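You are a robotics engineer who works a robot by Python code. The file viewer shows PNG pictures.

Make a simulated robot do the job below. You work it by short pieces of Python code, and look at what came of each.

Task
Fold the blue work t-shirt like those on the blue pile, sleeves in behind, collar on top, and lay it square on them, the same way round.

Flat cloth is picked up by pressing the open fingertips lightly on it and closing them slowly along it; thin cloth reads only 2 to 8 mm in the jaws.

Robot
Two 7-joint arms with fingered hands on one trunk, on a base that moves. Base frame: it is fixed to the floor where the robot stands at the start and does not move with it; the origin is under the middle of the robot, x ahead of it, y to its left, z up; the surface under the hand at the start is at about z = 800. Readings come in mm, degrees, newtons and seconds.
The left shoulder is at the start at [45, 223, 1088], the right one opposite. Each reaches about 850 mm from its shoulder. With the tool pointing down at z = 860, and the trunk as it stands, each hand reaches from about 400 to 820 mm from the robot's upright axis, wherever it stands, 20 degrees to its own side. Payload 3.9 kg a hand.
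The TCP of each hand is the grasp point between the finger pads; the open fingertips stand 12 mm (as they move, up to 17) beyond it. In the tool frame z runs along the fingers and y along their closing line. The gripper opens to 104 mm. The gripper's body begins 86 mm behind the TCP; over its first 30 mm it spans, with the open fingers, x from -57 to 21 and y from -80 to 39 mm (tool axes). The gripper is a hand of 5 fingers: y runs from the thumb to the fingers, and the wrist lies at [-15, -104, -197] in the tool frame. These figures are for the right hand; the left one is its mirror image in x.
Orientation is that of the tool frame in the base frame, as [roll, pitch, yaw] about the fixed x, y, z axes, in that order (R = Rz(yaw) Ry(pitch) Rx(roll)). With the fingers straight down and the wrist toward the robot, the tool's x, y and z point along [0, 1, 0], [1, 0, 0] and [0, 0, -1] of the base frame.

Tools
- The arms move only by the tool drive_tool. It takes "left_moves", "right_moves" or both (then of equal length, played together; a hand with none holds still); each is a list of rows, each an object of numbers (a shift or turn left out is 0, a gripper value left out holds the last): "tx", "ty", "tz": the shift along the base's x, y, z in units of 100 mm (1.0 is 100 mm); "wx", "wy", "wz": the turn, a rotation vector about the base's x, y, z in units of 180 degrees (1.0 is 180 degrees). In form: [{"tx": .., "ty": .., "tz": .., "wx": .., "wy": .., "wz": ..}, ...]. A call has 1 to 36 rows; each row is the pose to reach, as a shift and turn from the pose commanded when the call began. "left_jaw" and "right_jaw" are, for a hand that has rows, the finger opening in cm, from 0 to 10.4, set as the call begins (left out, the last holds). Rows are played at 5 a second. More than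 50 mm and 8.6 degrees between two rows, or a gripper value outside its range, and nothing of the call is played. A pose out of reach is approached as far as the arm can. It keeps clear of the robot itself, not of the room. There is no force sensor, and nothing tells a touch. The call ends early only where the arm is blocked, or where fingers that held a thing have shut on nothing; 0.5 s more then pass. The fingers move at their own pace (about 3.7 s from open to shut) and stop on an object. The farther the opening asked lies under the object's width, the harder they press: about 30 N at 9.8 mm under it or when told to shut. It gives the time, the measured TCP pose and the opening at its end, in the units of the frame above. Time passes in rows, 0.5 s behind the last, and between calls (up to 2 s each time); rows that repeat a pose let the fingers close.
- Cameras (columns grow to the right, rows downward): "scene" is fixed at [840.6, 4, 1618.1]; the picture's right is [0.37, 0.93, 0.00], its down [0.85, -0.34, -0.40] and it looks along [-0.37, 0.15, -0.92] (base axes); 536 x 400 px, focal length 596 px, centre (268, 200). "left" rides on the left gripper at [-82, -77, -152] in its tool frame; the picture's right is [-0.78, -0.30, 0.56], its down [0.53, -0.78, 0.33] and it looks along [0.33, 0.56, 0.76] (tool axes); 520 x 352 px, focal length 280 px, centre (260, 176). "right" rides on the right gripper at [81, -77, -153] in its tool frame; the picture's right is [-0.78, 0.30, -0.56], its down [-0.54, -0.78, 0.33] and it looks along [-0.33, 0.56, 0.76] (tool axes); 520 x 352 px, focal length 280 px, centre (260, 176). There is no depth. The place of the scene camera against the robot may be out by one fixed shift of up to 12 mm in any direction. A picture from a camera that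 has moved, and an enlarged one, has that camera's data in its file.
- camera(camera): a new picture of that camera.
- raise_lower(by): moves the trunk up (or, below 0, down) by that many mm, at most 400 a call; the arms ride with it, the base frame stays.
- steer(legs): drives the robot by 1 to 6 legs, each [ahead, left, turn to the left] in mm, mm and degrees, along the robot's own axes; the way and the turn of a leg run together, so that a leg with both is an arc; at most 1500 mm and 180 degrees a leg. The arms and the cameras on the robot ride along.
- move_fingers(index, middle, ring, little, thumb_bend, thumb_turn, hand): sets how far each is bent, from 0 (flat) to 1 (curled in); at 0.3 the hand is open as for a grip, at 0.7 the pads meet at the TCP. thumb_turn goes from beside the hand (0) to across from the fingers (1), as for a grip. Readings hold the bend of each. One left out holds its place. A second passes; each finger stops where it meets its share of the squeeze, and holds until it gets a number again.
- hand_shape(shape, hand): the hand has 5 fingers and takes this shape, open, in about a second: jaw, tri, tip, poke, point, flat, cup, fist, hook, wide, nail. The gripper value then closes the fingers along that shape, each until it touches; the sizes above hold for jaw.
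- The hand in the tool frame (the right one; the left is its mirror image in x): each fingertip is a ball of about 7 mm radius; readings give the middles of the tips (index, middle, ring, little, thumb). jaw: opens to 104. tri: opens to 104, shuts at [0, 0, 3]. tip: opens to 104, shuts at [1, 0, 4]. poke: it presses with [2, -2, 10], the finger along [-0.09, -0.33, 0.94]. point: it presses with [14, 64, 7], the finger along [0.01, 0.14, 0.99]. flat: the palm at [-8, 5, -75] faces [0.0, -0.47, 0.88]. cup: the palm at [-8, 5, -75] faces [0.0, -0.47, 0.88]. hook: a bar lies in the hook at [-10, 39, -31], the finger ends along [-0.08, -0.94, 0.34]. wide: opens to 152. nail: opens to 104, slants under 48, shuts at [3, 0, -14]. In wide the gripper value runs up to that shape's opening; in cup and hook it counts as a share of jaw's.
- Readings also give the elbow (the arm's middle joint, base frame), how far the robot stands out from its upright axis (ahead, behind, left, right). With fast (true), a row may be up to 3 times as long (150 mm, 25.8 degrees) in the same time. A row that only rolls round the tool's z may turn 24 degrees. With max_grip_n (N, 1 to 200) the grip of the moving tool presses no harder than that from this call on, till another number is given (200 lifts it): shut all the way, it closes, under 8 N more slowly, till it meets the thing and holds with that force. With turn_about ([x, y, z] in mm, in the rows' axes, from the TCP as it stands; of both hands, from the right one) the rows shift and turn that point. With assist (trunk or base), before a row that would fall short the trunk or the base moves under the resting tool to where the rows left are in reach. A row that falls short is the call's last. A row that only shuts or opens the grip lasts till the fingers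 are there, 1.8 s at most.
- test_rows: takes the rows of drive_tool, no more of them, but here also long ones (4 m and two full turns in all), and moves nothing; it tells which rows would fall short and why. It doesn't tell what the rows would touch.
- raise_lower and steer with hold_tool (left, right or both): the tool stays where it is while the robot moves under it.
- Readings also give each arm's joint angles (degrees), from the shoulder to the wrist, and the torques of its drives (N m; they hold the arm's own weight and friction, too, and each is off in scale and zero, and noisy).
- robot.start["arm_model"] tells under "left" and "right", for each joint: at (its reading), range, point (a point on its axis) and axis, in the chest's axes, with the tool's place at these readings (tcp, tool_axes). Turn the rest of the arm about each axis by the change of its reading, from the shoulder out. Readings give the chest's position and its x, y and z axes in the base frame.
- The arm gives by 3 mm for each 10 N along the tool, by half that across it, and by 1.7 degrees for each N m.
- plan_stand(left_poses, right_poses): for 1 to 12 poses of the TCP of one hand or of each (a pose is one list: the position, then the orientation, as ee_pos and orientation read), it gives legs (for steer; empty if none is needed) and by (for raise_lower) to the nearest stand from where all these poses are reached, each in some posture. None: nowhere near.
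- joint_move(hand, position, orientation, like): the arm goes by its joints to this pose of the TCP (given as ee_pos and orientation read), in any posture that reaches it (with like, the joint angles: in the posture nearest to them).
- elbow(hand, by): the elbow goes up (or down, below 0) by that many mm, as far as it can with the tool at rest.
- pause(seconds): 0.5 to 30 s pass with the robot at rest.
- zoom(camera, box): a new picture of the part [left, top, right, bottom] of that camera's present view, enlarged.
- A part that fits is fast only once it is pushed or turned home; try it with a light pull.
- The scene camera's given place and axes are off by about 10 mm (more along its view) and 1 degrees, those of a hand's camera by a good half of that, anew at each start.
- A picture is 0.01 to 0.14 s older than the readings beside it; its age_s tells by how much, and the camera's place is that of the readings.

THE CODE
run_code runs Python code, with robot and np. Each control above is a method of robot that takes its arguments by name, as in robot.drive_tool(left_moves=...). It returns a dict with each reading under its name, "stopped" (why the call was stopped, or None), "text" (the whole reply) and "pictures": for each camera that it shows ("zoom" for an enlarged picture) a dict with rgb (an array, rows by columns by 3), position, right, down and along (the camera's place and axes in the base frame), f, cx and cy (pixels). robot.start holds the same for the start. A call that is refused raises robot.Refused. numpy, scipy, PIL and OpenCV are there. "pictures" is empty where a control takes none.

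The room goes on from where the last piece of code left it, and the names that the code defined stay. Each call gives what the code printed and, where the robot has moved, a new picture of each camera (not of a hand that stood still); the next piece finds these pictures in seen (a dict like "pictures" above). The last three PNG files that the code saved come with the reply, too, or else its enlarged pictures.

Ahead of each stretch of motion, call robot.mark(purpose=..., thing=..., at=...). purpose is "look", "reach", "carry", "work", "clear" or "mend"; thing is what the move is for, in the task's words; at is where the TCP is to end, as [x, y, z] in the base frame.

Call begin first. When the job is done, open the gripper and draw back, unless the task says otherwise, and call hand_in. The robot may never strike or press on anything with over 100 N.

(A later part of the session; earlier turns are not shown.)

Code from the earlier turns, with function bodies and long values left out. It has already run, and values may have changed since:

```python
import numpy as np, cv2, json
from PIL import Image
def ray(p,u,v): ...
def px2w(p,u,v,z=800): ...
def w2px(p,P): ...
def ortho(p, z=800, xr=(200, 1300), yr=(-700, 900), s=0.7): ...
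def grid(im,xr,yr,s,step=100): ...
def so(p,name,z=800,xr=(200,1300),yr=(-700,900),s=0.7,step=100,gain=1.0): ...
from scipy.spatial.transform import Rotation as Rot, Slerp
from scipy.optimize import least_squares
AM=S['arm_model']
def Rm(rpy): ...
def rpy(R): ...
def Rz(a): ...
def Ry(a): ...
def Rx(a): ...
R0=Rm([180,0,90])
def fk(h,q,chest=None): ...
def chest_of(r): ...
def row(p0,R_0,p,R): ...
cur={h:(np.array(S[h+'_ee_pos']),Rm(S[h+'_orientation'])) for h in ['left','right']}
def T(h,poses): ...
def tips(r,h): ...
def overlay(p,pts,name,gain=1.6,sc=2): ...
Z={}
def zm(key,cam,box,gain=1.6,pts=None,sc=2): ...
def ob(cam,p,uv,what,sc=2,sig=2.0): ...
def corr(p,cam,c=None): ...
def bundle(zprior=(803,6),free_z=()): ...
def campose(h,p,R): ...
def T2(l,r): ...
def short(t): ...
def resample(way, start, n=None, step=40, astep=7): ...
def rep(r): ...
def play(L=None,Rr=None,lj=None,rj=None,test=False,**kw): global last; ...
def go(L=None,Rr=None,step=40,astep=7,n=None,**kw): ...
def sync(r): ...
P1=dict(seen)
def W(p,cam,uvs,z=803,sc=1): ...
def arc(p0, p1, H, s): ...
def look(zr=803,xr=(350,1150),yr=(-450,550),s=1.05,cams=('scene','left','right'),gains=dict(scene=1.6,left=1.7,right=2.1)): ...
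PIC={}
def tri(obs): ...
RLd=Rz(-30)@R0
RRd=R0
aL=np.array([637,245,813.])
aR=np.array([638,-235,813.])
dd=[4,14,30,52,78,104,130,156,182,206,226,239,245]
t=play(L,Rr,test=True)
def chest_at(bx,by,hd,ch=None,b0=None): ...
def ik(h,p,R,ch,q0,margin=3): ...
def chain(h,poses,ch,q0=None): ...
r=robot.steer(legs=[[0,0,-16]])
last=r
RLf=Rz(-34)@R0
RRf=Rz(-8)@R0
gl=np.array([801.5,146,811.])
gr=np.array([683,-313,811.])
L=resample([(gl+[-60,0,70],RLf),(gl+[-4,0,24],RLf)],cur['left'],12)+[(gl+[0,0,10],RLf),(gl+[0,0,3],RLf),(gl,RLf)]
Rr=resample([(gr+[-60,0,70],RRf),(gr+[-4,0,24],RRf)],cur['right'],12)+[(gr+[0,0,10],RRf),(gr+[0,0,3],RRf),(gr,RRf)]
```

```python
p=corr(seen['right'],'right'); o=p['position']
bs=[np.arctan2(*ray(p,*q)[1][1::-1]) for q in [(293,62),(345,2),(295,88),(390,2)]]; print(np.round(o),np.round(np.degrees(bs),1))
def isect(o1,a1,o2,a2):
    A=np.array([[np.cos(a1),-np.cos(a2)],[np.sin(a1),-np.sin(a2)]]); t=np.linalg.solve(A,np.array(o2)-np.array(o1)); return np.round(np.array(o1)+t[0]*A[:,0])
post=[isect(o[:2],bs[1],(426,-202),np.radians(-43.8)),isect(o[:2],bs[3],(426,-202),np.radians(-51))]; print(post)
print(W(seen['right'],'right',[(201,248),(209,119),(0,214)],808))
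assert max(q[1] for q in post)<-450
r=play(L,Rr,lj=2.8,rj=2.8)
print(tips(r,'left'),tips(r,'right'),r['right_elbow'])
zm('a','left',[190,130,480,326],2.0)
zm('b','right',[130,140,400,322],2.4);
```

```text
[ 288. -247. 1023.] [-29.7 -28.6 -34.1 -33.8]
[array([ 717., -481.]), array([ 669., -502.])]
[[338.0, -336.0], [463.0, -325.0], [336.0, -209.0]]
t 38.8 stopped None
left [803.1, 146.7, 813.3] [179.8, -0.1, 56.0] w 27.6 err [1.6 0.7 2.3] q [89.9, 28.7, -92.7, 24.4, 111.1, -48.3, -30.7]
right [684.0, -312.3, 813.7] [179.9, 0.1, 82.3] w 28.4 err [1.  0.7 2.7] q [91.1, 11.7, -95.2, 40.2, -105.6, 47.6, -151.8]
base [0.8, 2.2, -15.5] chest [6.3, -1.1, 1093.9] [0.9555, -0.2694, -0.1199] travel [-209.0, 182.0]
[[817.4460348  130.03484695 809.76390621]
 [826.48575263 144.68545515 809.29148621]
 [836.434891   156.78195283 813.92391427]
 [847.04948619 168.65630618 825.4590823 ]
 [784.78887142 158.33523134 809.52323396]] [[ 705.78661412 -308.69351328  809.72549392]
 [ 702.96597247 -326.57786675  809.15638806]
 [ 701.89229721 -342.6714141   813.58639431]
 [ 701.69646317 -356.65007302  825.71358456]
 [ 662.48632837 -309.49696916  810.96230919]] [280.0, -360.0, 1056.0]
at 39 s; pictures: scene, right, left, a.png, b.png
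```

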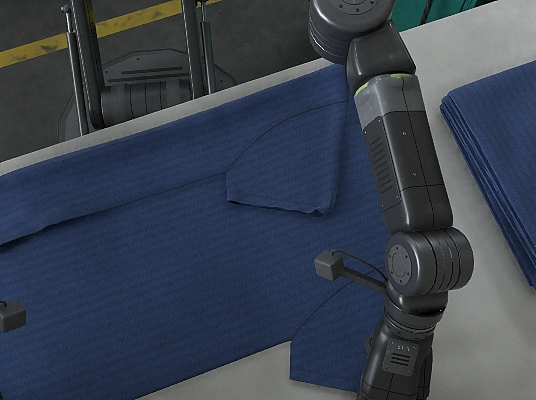

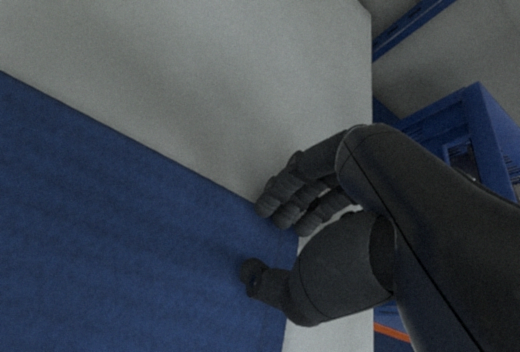

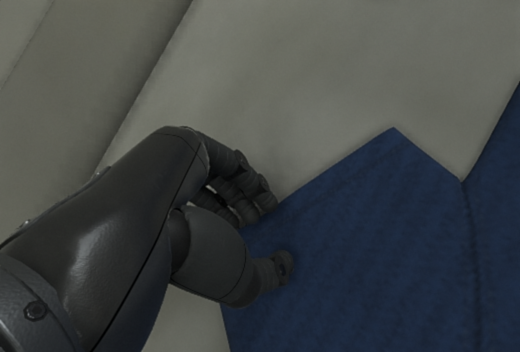

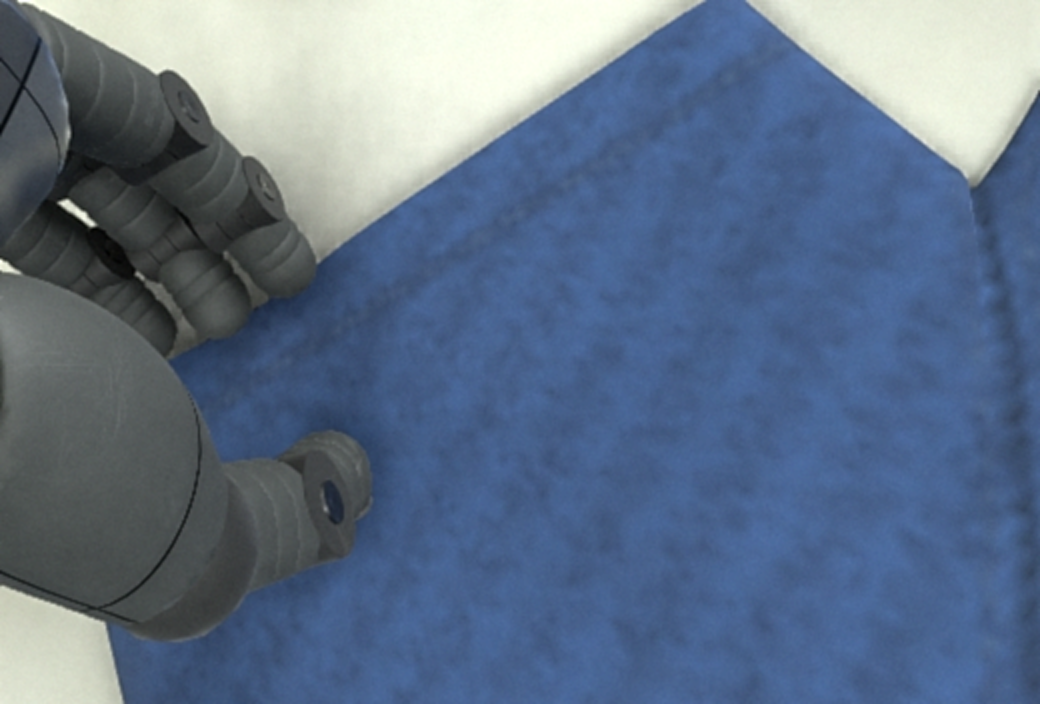

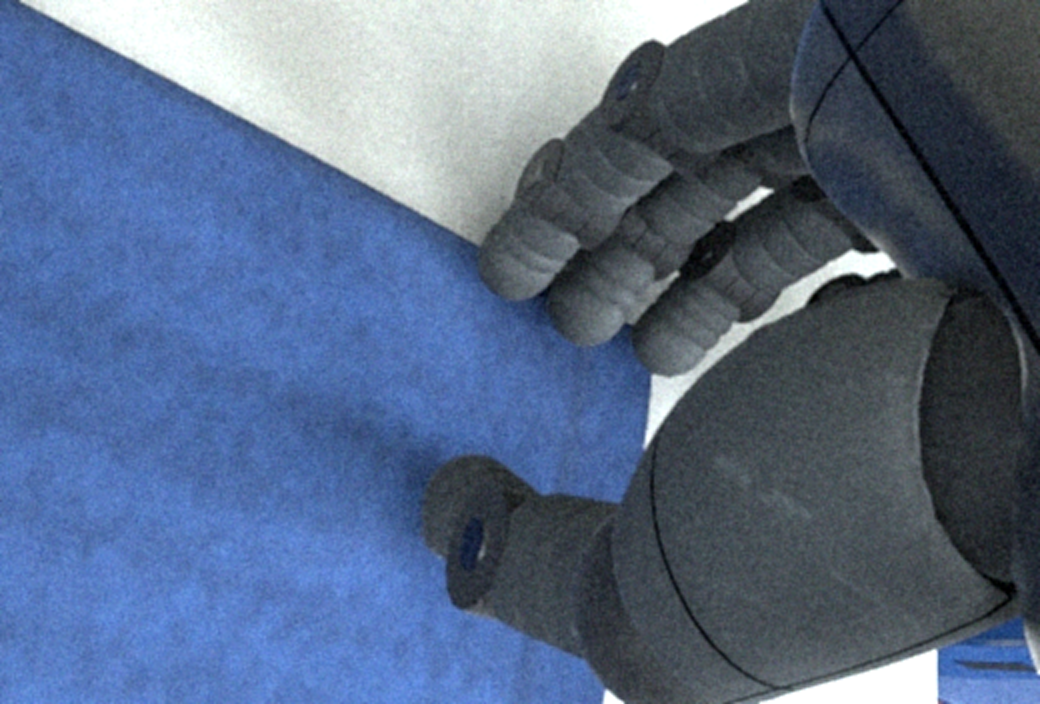

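```python
robot.mark(purpose='reach',thing='far sleeve and far hem corner of the blue work t-shirt',at=[794,151,809])
dl=-RLf[:,1]; dr=-RRf[:,1]
fr=[0,0.15,0.38,0.6,0.82,1,1,1]
L=[(gl+dl*9*f+[0,0,-2.3],RLf) for f in fr]; Rr=[(gr+dr*9*f+[0,0,-2.3],RRf) for f in fr]
r=play(L,Rr,lj=0,rj=0)
print(r['left_fingertips'],r['right_fingertips'])
zm('a','left',[190,130,480,326],2.0)
zm('b','right',[130,140,400,322],2.4);
```

```text
t 40.9 stopped None
left [795.1, 151.0, 813.3] [179.7, 0.0, 56.0] w 0.0 err [ 1.1 -0.   4.6] q [90.2, 32.5, -93.8, 31.5, 109.3, -46.8, -26.7]
right [675.3, -310.9, 813.1] [179.8, 0.0, 82.2] w 0.0 err [1.2 0.8 4.4] q [91.4, 14.0, -96.0, 44.9, -107.2, 47.7, -148.4]
base [0.9, 2.2, -15.5] chest [5.3, -0.8, 1093.7] [0.9556, -0.2694, -0.1191] travel [-209.0, 182.0]
[[-6.3, 3.8, 4.3], [8.8, 3.2, 3.7], [27.2, 0.0, 0.7], [43.1, 1.6, -12.5], [0.1, -8.8, 2.8]] [[5.4, 1.9, 3.4], [-12.4, 0.8, 2.4], [-26.4, -1.1, 0.1], [-43.8, 1.0, -11.4], [0.1, -9.9, 2.4]]
at 41 s; pictures: scene, right, left, a.png, b.png
```

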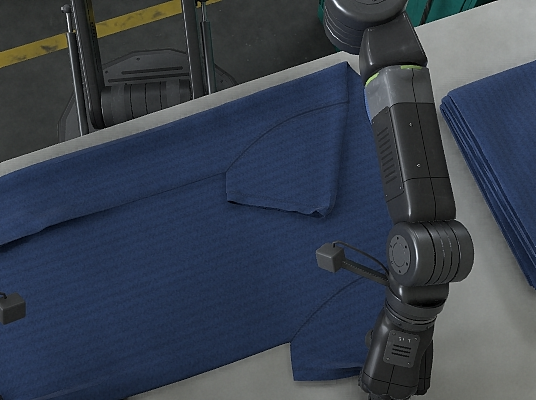

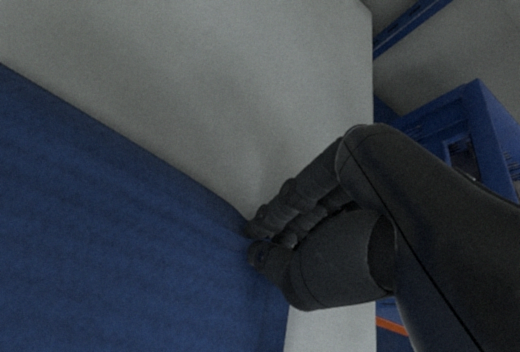

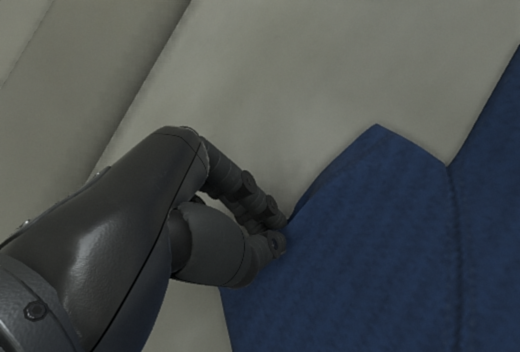

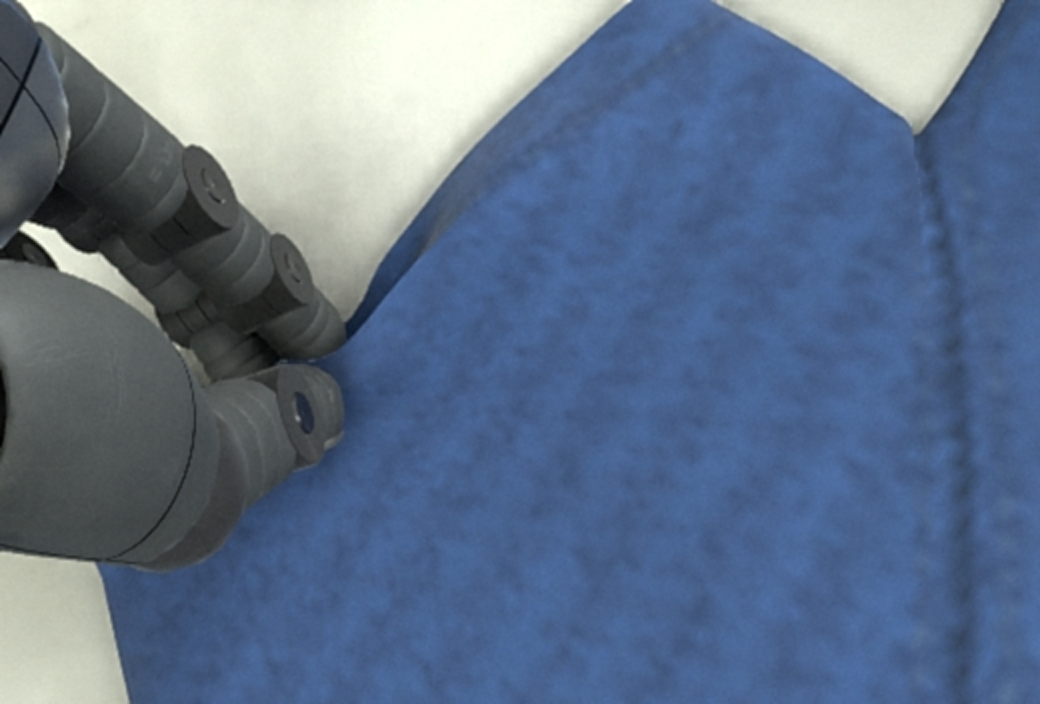

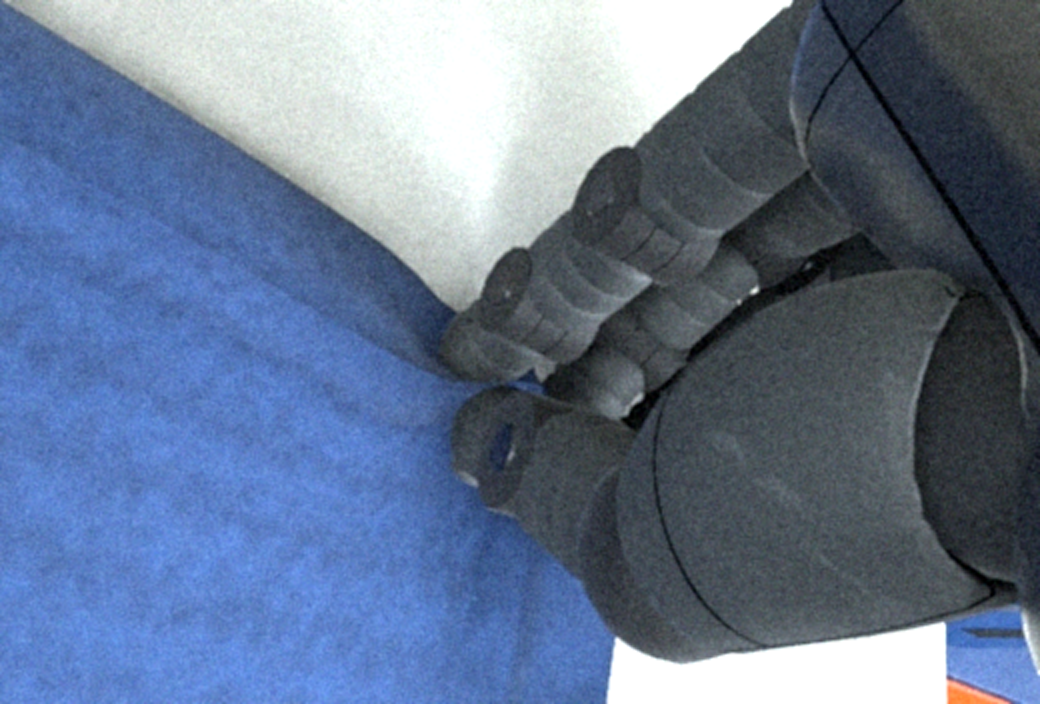

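```python
robot.mark(purpose='work',thing='blue work t-shirt: fold the far side in',at=[427,155,832])
l0=cur['left'][0].copy(); r0=cur['right'][0].copy(); l0[2]=r0[2]=813
l1=np.array([426,155,832.]); r1=np.array([534,-310,827.])
ss=[0.012,0.04,0.09,0.16,0.24,0.33,0.42,0.5,0.58,0.67,0.76,0.84,0.91,0.96,0.99,1.0]
LA=[(arc(l0,l1,140,s),Rz(-34+66*s)@R0) for s in ss]
RA=[(arc(r0,r1,56,s),Rz(-8+8*s)@Ry(-25*s)@R0) for s in ss]
ext=[(l1+[-22,-14,0],Rz(36)@R0),(l1+[-22,-14,50],Rz(36)@R0)]; exr=[(r1+[-28,0,0],R0),(r1+[-28,0,50],R0)]
t=play(LA+ext,RA+exr,test=True);print(t)
if t.startswith('every'):
    r=play(LA[:6],RA[:6])
```

```text
every row is in reach
left fingertips at the last pose, as now bent (base frame): [[412.0, 137.0, 878.0], [402.0, 149.0, 879.0], [388.0, 163.0, 882.0], [381.0, 177.0, 894.0], [398.0, 136.0, 879.0]]
right fingertips at the last pose, as now bent (base frame): [[508.0, -303.0, 874.0], [507.0, -323.0, 875.0], [505.0, -337.0, 878.0], [507.0, -353.0, 890.0], [496.0, -310.0, 876.0]]
t 43.5 stopped None
left [672.4, 151.9, 943.9] [179.9, 0.2, 77.9] w 0.0 err [-0.2 -0.4  1.3] q [120.0, 55.3, -113.7, 91.0, 77.7, -56.6, 44.7]
right [627.3, -312.0, 867.9] [171.8, -0.2, 84.7] w 0.0 err [-0.6 -0.8  1. ] q [97.2, 30.5, -98.1, 76.6, -121.4, 48.1, -129.3]
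base [0.9, 2.2, -15.5] chest [7.1, -1.0, 1093.9] [0.9555, -0.2694, -0.1206] travel [-209.0, 182.0]
at 44 s; pictures: scene, right, left
```

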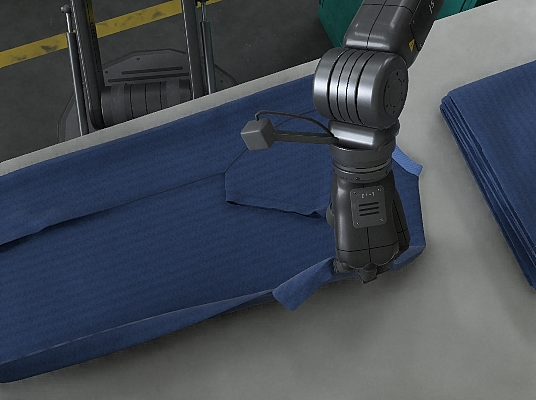

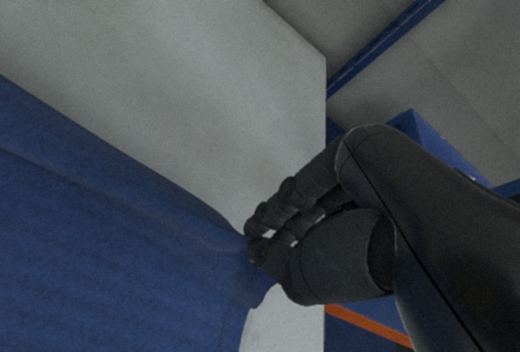

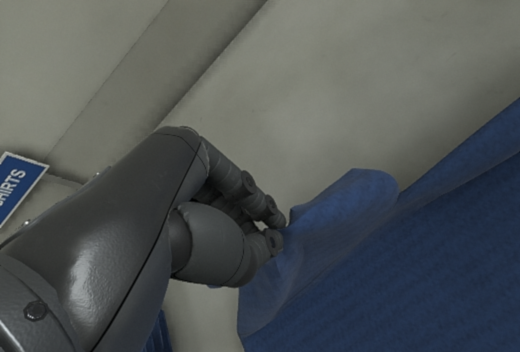

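```python
r=play(LA[6:],RA[6:])
look(808,xr=(250,800),yr=(-450,450),s=1.2)
```

```text
t 47.2 stopped None
left [426.3, 154.9, 832.7] [-180.0, -0.1, 122.1] w 0.0 err [ 0.3 -0.1  0.7] q [114.5, 53.5, -124.7, 140.8, 54.8, -96.0, 137.2]
right [534.5, -309.9, 827.5] [155.2, -0.3, 89.9] w 0.0 err [0.5 0.1 0.5] q [75.0, 49.7, -85.0, 107.3, -163.6, 45.1, -109.6]
base [0.8, 2.2, -15.5] chest [5.7, -1.4, 1093.4] [0.9555, -0.2694, -0.12] travel [-209.0, 182.0]
at 47 s; pictures: scene, right, left, o_scene.png, o_left.png, o_right.png
```

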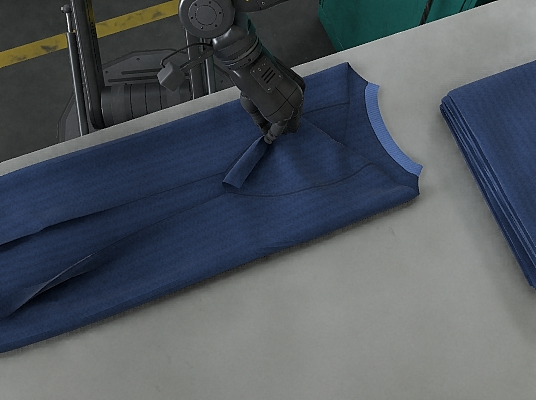

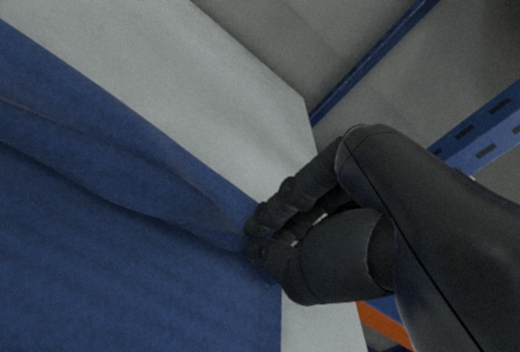

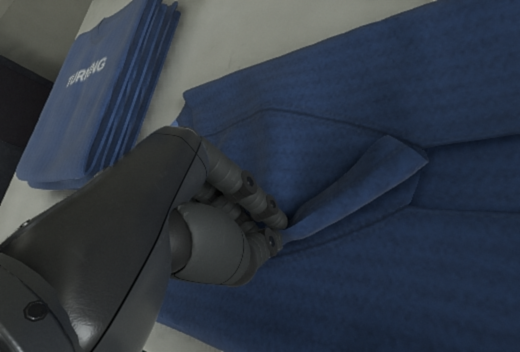

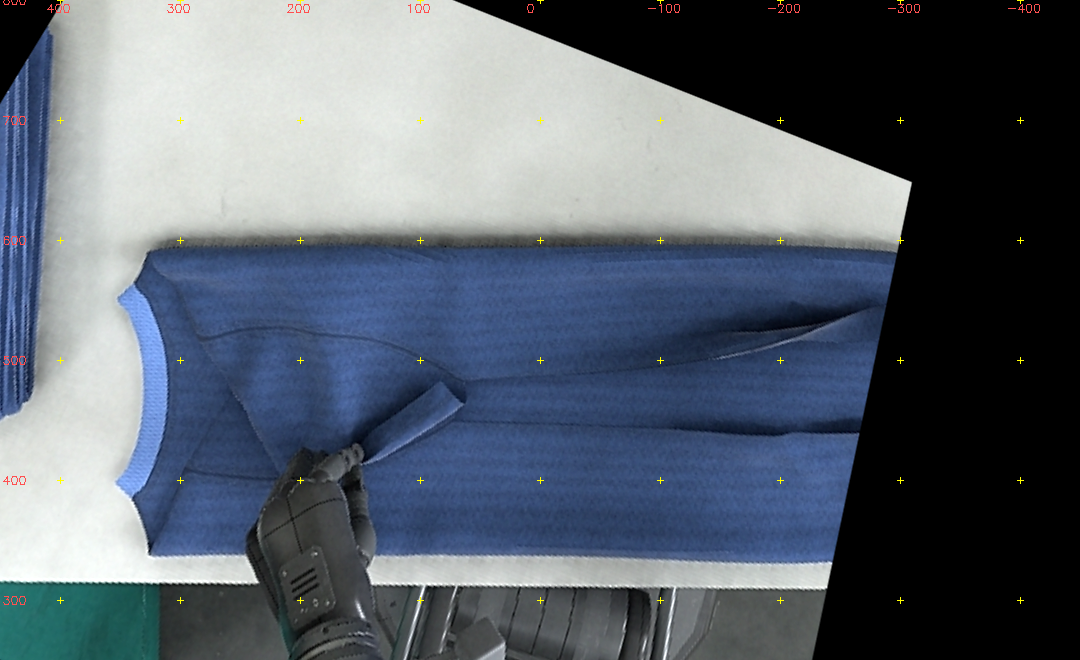

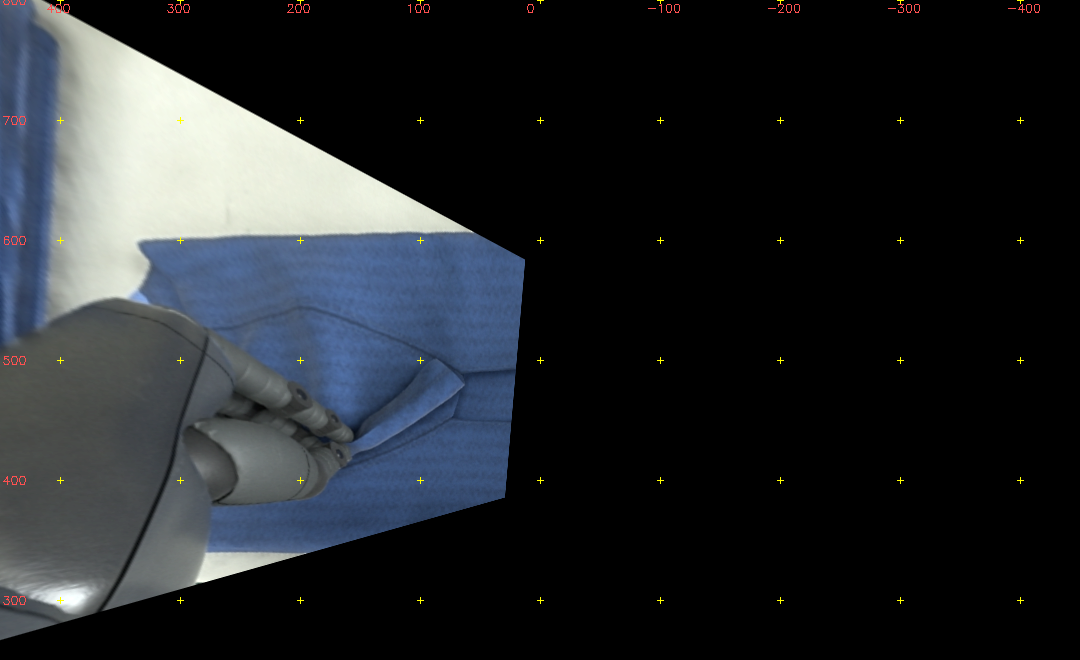

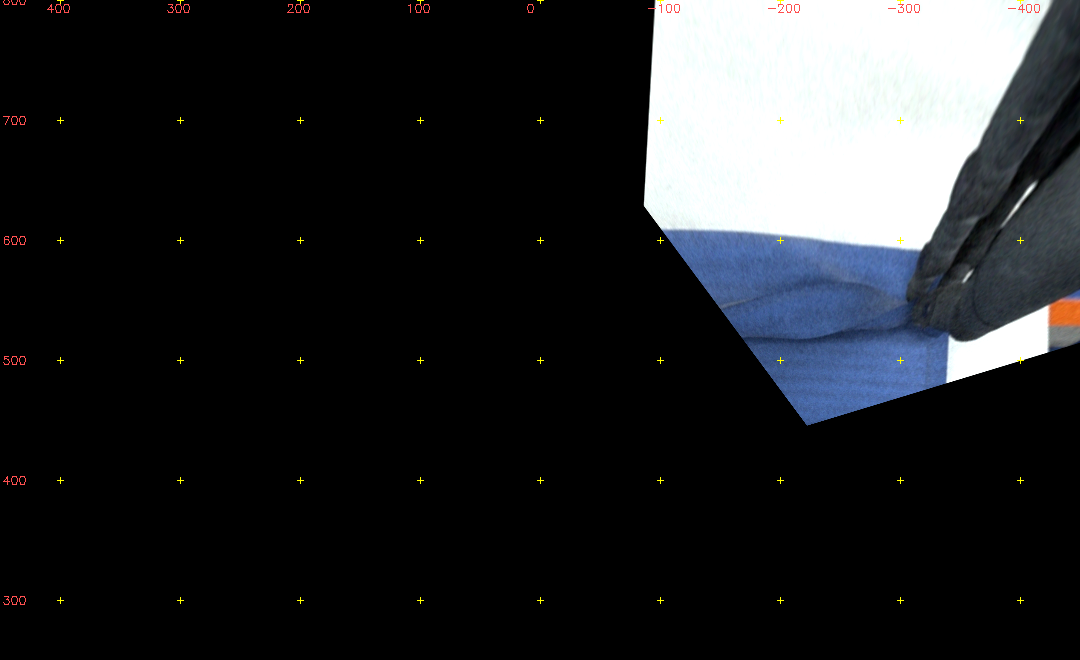

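```python
robot.mark(purpose='work',thing='blue work t-shirt: set the far fold to the width of the pile',at=[453,155,832])
RLe=cur['left'][1]; RRe=cur['right'][1]
L=[(np.array([x,155,z]),RLe) for x,z in [(432,845),(448,865),(470,880),(490,885),(480,868),(465,848),(456,837),(453,832)]]
Rr=[(np.array([x,-310,z]),RRe) for x,z in [(538,834),(548,844),(562,850),(576,850),(573,843),(567,835),(562,829),(560,827)]]
t=play(L,Rr,test=True);print(short(t))
if t.startswith('every'):
    r=play(L,Rr); look(808,xr=(250,800),yr=(-450,450),s=1.2,cams=('scene',))
```

```text
every row is in reach
t 49.3 stopped None
left [453.0, 155.3, 832.1] [-180.0, -0.1, 122.1] w 0.0 err [0.  0.3 0.1] q [114.6, 54.3, -123.8, 136.2, 54.7, -93.7, 132.3]
right [560.4, -310.1, 828.3] [154.9, 0.0, 90.0] w 0.0 err [ 0.4 -0.1  1.3] q [76.1, 46.4, -84.7, 101.9, -161.9, 43.4, -111.6]
base [0.9, 2.2, -15.5] chest [6.4, -1.6, 1092.1] [0.9553, -0.2692, -0.1218] travel [-209.0, 182.0]
at 49 s; pictures: scene, right, left, o_scene.png
```

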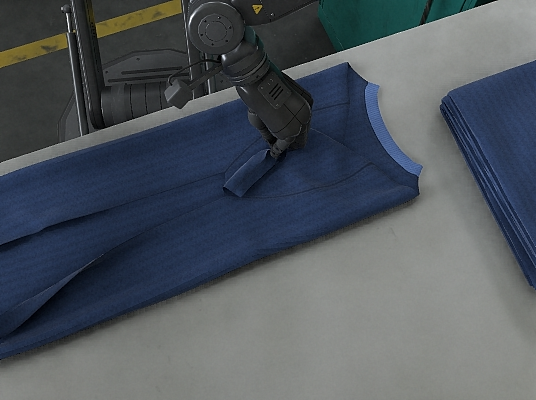

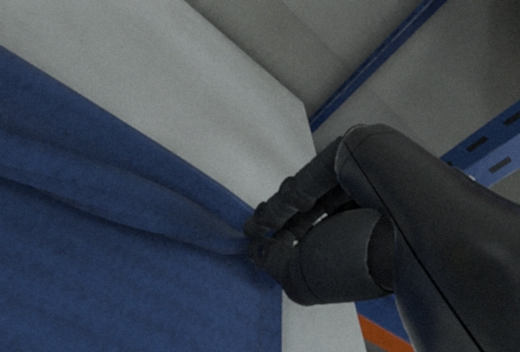

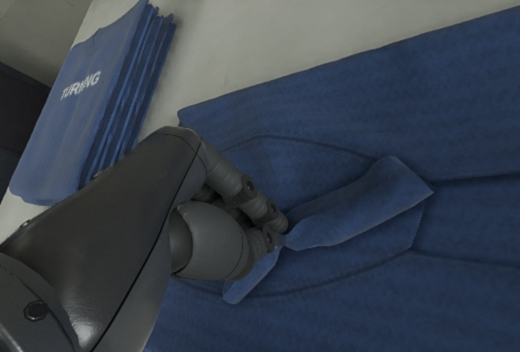

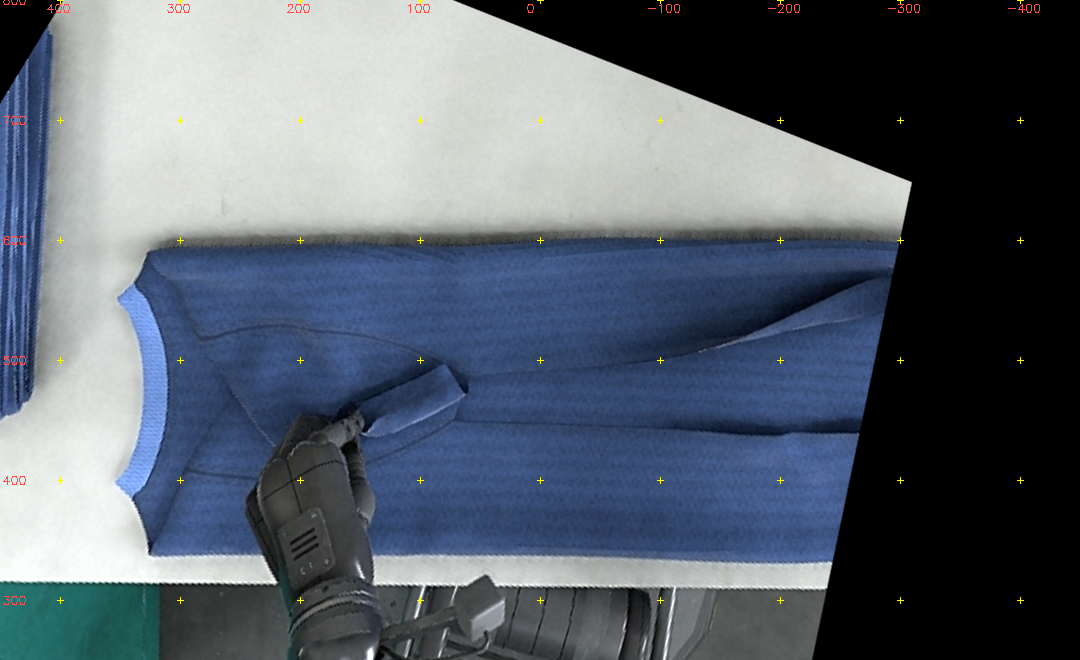

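```python
robot.mark(purpose='work',thing='blue work t-shirt: lay the far side down',at=[428,155,832])
L=[(np.array([x,155,z]),RLe) for x,z in [(446,835),(435,835),(428,832)]]
Rr=[(np.array([x,-310,z]),RRe) for x,z in [(555,828),(546,828),(541,826)]]
fL=np.array([2.3,20.,4.1]); fR=np.array([-3,20.,4.0])
n=np.array([np.cos(np.radians(32)),np.sin(np.radians(32)),0])
L2=[];R2=[]
for k,(d,tl,zf) in enumerate([(8,0,829),(14,3,828),(14,7,827),(8,11,825),(-2,15,823),(-14,18,822.5),(-26,20,822.5),(-38,22,823),(-48,23,825),(-53,23,840),(-53,20,875)]):
    R=Rz(32)@Ry(tl)@R0; op=min(1,(k+1)/4)
    f=np.array([2.3,3+17*op,4.1]); L2.append((np.array([428,155,0])+n*d+[0,0,zf]-R@f,R))
for k,(d,tl,zf) in enumerate([(8,-21,826),(14,-15,825),(14,-9,823),(8,-3,821),(-2,3,819.5),(-13,8,819),(-24,10,819),(-35,10,819.5),(-44,10,822),(-48,8,838),(-48,4,872)]):
    R=Ry(tl)@R0; op=min(1,(k+1)/4)
    f=np.array([-3,3+17*op,4.0]); R2.append((np.array([541+d,-313,zf])-R@f,R))
print(np.round([p for p,_ in L2]).tolist(),np.round([p for p,_ in R2]).tolist())
t=play(L+L2,Rr+R2,test=True);print(short(t))
if t.startswith('every'):
    r=play(L,Rr)
    robot.mark(purpose='clear',thing='blue work t-shirt: far side',at=[float(v) for v in np.round(L2[-1][0])])
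    r=play(L2,R2,lj=2.6,rj=2.6); look(808,xr=(250,800),yr=(-450,450),s=1.2)
```

```text
[[430.0, 153.0, 833.0], [432.0, 154.0, 833.0], [428.0, 152.0, 833.0], [420.0, 147.0, 833.0], [412.0, 142.0, 832.0], [402.0, 136.0, 833.0], [392.0, 130.0, 833.0], [383.0, 124.0, 834.0], [374.0, 119.0, 837.0], [370.0, 116.0, 852.0], [370.0, 116.0, 886.0]] [[541.0, -310.0, 827.0], [543.0, -310.0, 826.0], [539.0, -310.0, 824.0], [529.0, -310.0, 824.0], [519.0, -310.0, 825.0], [509.0, -310.0, 826.0], [498.0, -310.0, 826.0], [487.0, -310.0, 827.0], [478.0, -310.0, 829.0], [474.0, -310.0, 845.0], [473.0, -310.0, 877.0]]
every row is in reach
t 50.4 stopped None
left [429.2, 154.8, 832.5] [-180.0, 0.0, 122.1] w 0.0 err [ 1.2 -0.2  0.5] q [114.8, 53.6, -124.5, 140.5, 54.9, -95.9, 136.7]
right [541.5, -310.0, 826.5] [154.9, 0.0, 90.0] w 0.0 err [0.5 0.  0.5] q [74.7, 48.9, -84.3, 106.0, -163.6, 44.8, -110.4]
base [0.9, 2.2, -15.5] chest [6.4, -1.6, 1092.0] [0.9553, -0.2693, -0.1219] travel [-209.0, 182.0]
t 53.7 stopped None
left [368.8, 115.5, 886.3] [-159.8, 0.0, 121.9] w 27.6 err [-0.7 -0.2  0.6] q [122.4, 57.3, -112.9, 141.2, 84.5, -89.5, 129.4]
right [473.0, -310.4, 878.1] [-176.0, -0.1, 89.8] w 26.4 err [-0.3 -0.4  0.7] q [95.7, 48.4, -89.3, 106.3, -114.4, 66.2, -132.7]
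base [0.9, 2.2, -15.5] chest [6.2, -1.6, 1092.1] [0.9554, -0.2693, -0.1215] travel [-209.0, 182.0]
at 54 s; pictures: scene, right, left, o_scene.png, o_left.png, o_right.png
```

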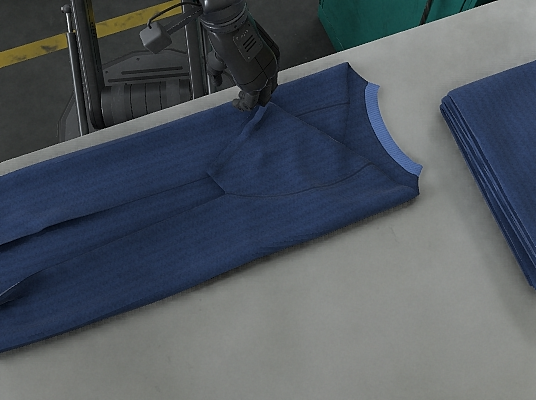

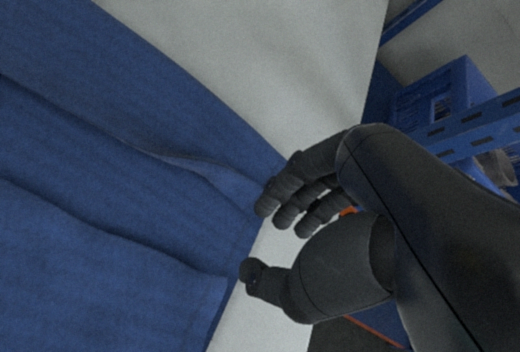

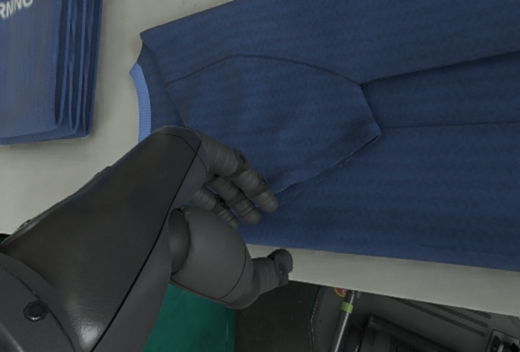

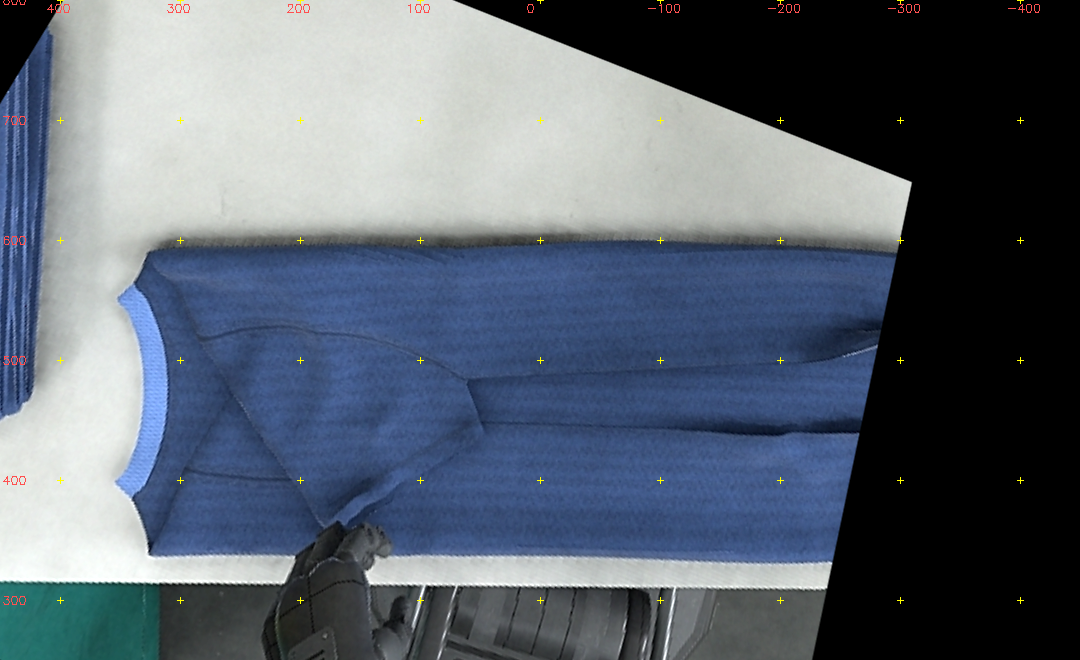

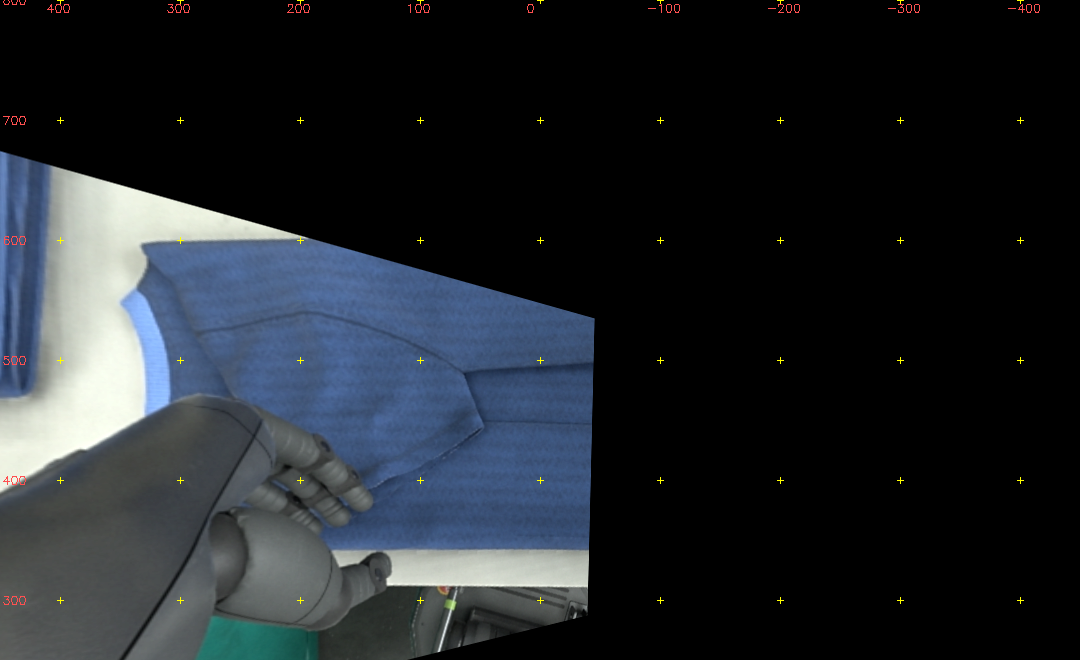

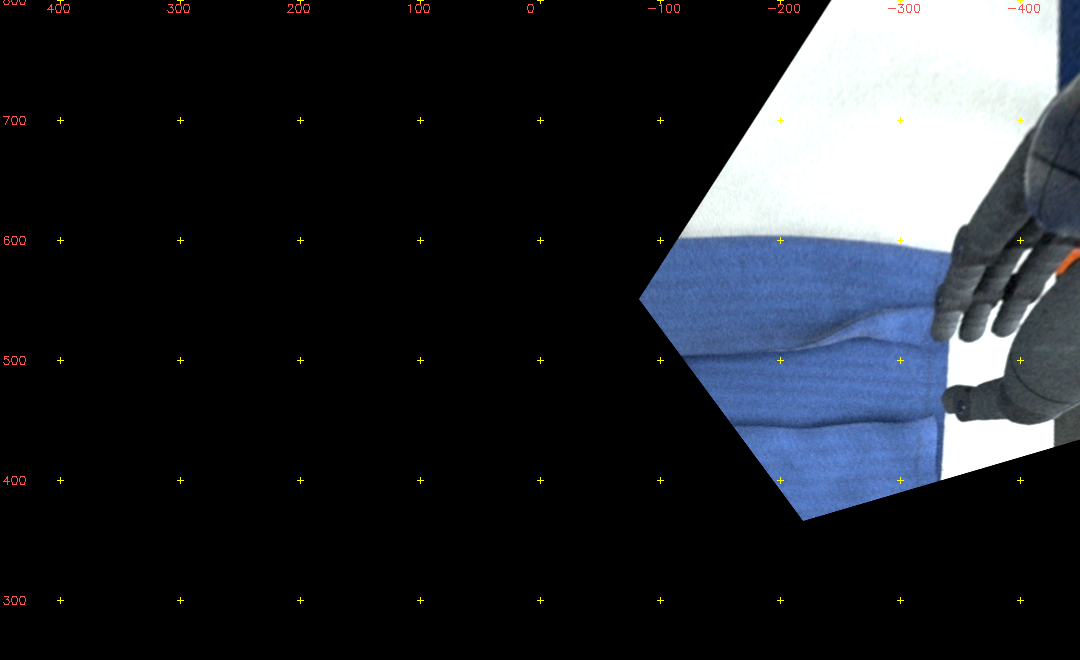

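```python
p=corr(PIC['left'],'left'); print(np.round(p['position']))
for zz in (0,60,120): print(zz,W(PIC['left'],'left',[(235,312),(234,350)],zz),W(PIC['scene'],'scene',[(318,16),(336,52)],zz),W(P1['left'],'left',[(305,332),(303,350)],zz))
zm('a','left',[130,230,520,352],3.0)
zm('c','scene',[300,0,536,80],2.5)
im=np.clip(P1['left']['rgb']*2.5,0,255).astype(np.uint8); Image.fromarray(im).resize((1040,704),Image.BICUBIC).save('b.png')
```

```text
[ 397.   41. 1062.]
0 [[-127.0, 641.0], [-285.0, 643.0]] [[-358.0, 643.0], [-202.0, 639.0]] [[132.0, 642.0], [68.0, 638.0]]
60 [[-97.0, 607.0], [-246.0, 609.0]] [[-314.0, 619.0], [-164.0, 615.0]] [[146.0, 615.0], [84.0, 612.0]]
120 [[-68.0, 573.0], [-208.0, 575.0]] [[-270.0, 595.0], [-125.0, 591.0]] [[159.0, 589.0], [101.0, 586.0]]
at 54 s; pictures: a.png, c.png, b.png
```

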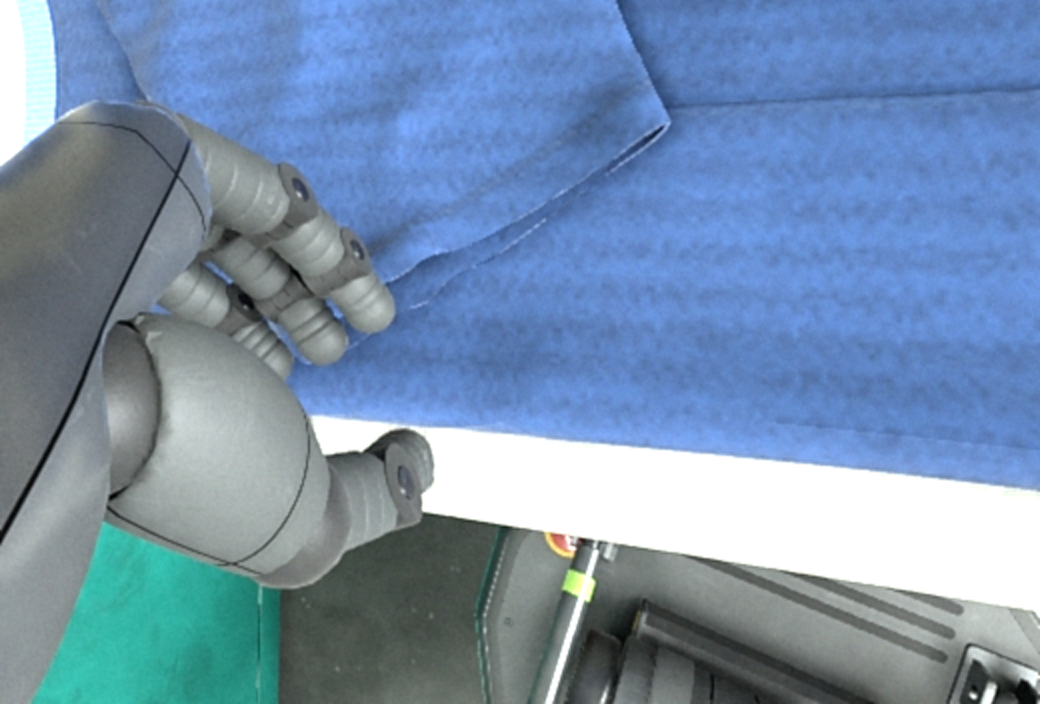

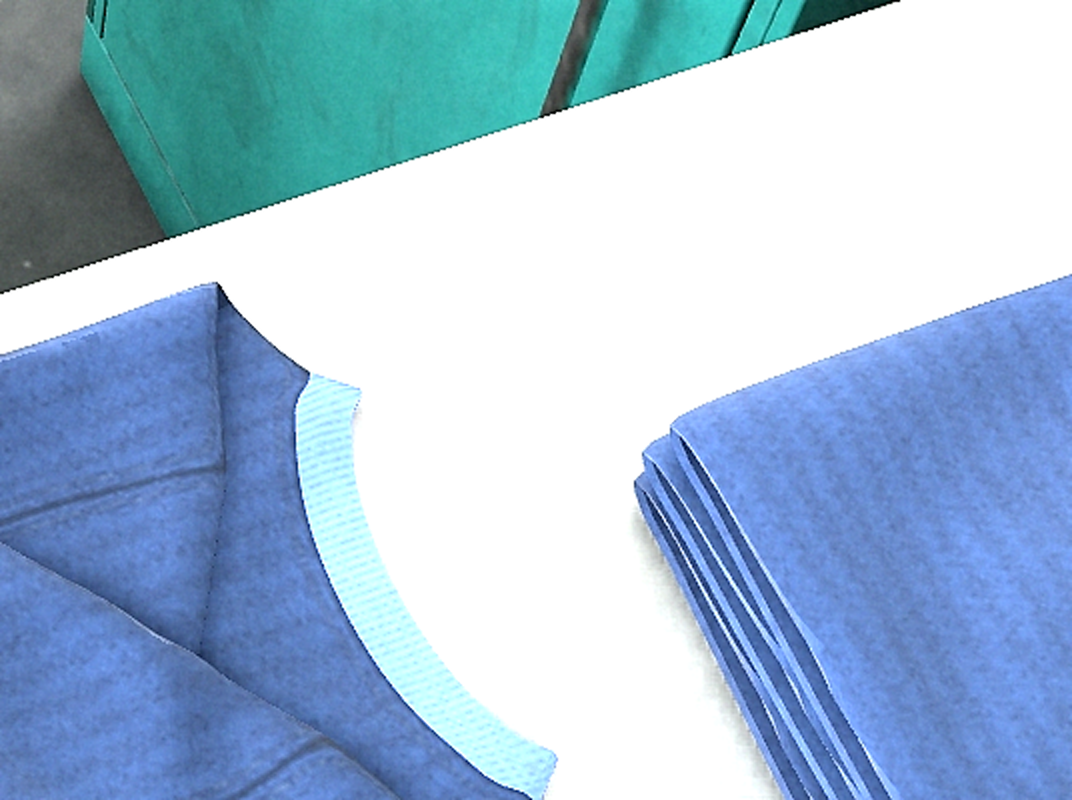

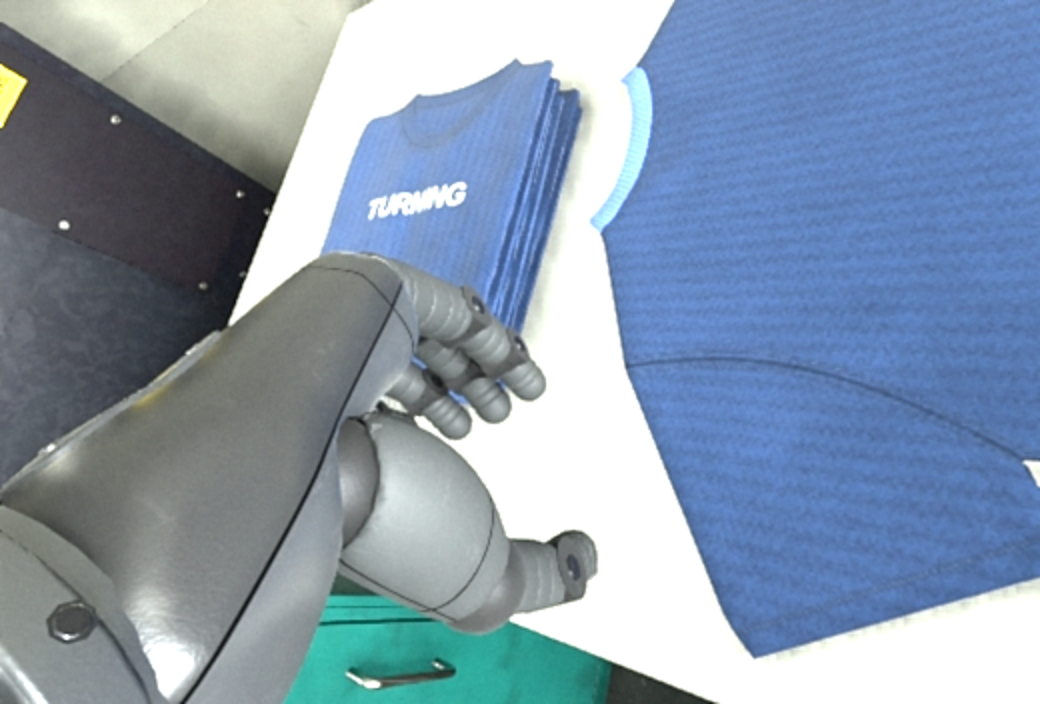

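```python
def onY(p,cam,uv,Y):
    o,d=ray(corr(p,cam),*uv); return np.round(o+d*(Y-o[1])/d[1])
print([onY(P1['left'],'left',q,641) for q in [(165,298),(190,298),(165,311),(200,340)]],[onY(Z['c'],'scene',(u/2,v/2),641) for u,v in [(735,52),(795,30),(548,112),(895,2)]])
print('base left edge',W(Z['a'],'left',[(476,618),(498,530),(484,700)],150,2),W(Z['a'],'left',[(476,618),(498,530),(484,700)],220,2))
def Y(a,tilt=0): return Rz(a)@Ry(tilt)@R0
def show(tag,bx,by,hd,L,R,ql=None,qr=None,dz=0):
    ch=chest_at(bx,by,hd); ch=(ch[0]+[0,0,dz],ch[1]); print(tag,(bx,by,hd))
    a=chain('left',L,ch,ql); b=chain('right',R,ch,qr)
    for (p,_),o in zip(L,a): print('  L',p,float(o[0]),o[1],np.round(fk('left',o[1],ch)[2][3]).tolist())
    for (p,_),o in zip(R,b): print('  R',p,float(o[0]),o[1],np.round(fk('right',o[1],ch)[2][3]).tolist())
    return a[-1][1],b[-1][1]
ql,qr=show('grasp',0,2,-30,[((500,-100,900),Y(-30)),((562,-318,815),Y(-80)),((562,-170,1020),Y(-85)),((562,-100,1070),Y(-90))],[((400,-320,880),Y(-30)),((368,-318,815),Y(-70)),((368,-170,1020),Y(-70)),((368,-100,1070),Y(-70))])
ql,qr=show('end',0,230,-30,[((562,130,1040),Y(-90)),((562,300,835),Y(-100))],[((368,130,1040),Y(-70)),((368,300,835),Y(-75))],ql,qr)
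ql,qr=show('crease',0,230,-30,[((565,10,830),Y(-90)),((565,150,1180),Y(-90))],[((365,10,830),Y(-75)),((365,150,1180),Y(-75))],ql,qr)
ql,qr=show('lay',0,230,30,[((700,665,1200),Y(0)),((780,665,1190),Y(0)),((620,665,1000),Y(0)),((480,665,875),Y(0))],[((700,465,1200),Y(15)),((780,465,1190),Y(15)),((620,465,1000),Y(15)),((480,465,875),Y(15))],ql,qr)
```

```text
[array([258., 641., 745.]), array([258., 641., 673.]), array([231., 641., 735.]), array([162., 641., 604.])] [array([232., 641., 673.]), array([257., 641., 715.]), array([133., 641., 520.]), array([298., 641., 775.])]
base left edge [[-26.0, 283.0], [84.0, 256.0], [-120.0, 273.0]] [[7.0, 264.0], [108.0, 239.0], [-81.0, 255.0]]
grasp (0, 2, -30)
  L (500, -100, 900) 0.0 [121, 47, -117, 123, 61, -66, 85] [453.0, 256.0, 1176.0]
  L (562, -318, 815) 0.0 [91, 16, -93, 60, 92, -46, -7] [460.0, 71.0, 1054.0]
  L (562, -170, 1020) 0.0 [108, 41, -84, 83, 104, -68, -11] [470.0, 214.0, 1140.0]
  L (562, -100, 1070) 0.0 [112, 48, -80, 85, 111, -77, -20] [459.0, 256.0, 1152.0]
  R (400, -320, 880) 0.0 [95, 33, -90, 113, -128, 84, -98] [90.0, -499.0, 1078.0]
  R (368, -318, 815) 0.0 [86, 23, -92, 108, -132, 108, -59] [132.0, -463.0, 1029.0]
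  R (368, -170, 1020) 0.0 [123, 1, -91, 100, -90, 112, -47] [186.0, -351.0, 1232.0]
  R (368, -100, 1070) 0.0 [134, -10, -89, 88, -80, 112, -48] [183.0, -277.0, 1281.0]
end (0, 230, -30)
  L (562, 130, 1040) 0.0 [109, 50, -81, 88, 110, -74, -20] [459.0, 493.0, 1139.0]
  L (562, 300, 835) 0.0 [88, 76, -89, 97, 119, -60, -60] [391.0, 619.0, 1073.0]
  R (368, 130, 1040) 0.0 [131, -11, -92, 91, -81, 110, -44] [193.0, -49.0, 1265.0]
  R (368, 300, 835) 84.9 [84, -20, -90, 94, -120, 111, -28] [244.0, -22.0, 1021.0]
crease (0, 230, -30)
  L (565, 10, 830) 0.0 [93, 33, -95, 77, 102, -47, -22] [477.0, 394.0, 1067.0]
  L (565, 150, 1180) 0.0 [126, 43, -83, 70, 119, -89, -23] [444.0, 468.0, 1213.0]
  R (365, 10, 830) 0.0 [94, 6, -99, 105, -117, 112, -39] [200.0, -165.0, 1068.0]
  R (365, 150, 1180) 0.0 [155, -16, -98, 68, -62, 112, -62] [123.0, 24.0, 1349.0]
lay (0, 230, 30)
  L (700, 665, 1200) 95.3 [118, -7, -59, 7, 73, -59, -14] [216.0, 541.0, 1214.0]
  L (780, 665, 1190) 143.8 [114, -9, -64, 7, 74, -46, -11] [227.0, 534.0, 1191.0]
  L (620, 665, 1000) 7.3 [105, -5, -65, 7, 79, -65, -20] [230.0, 562.0, 1142.0]
  L (480, 665, 875) 85.2 [96, 1, -73, 5, 92, -76, -31] [220.0, 594.0, 1089.0]
  R (700, 465, 1200) 19.2 [125, -5, -93, 7, -97, 80, -154] [375.0, 240.0, 1240.0]
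  R (780, 465, 1190) 54.9 [122, -1, -95, 7, -97, 68, -156] [396.0, 226.0, 1225.0]
  R (620, 465, 1000) 0.0 [116, 19, -103, 72, -105, 76, -110] [455.0, 128.0, 1187.0]
  R (480, 465, 875) 0.0 [109, 18, -107, 100, -118, 81, -77] [462.0, 138.0, 1149.0]
at 54 s; pictures: none, as the robot has not moved
```

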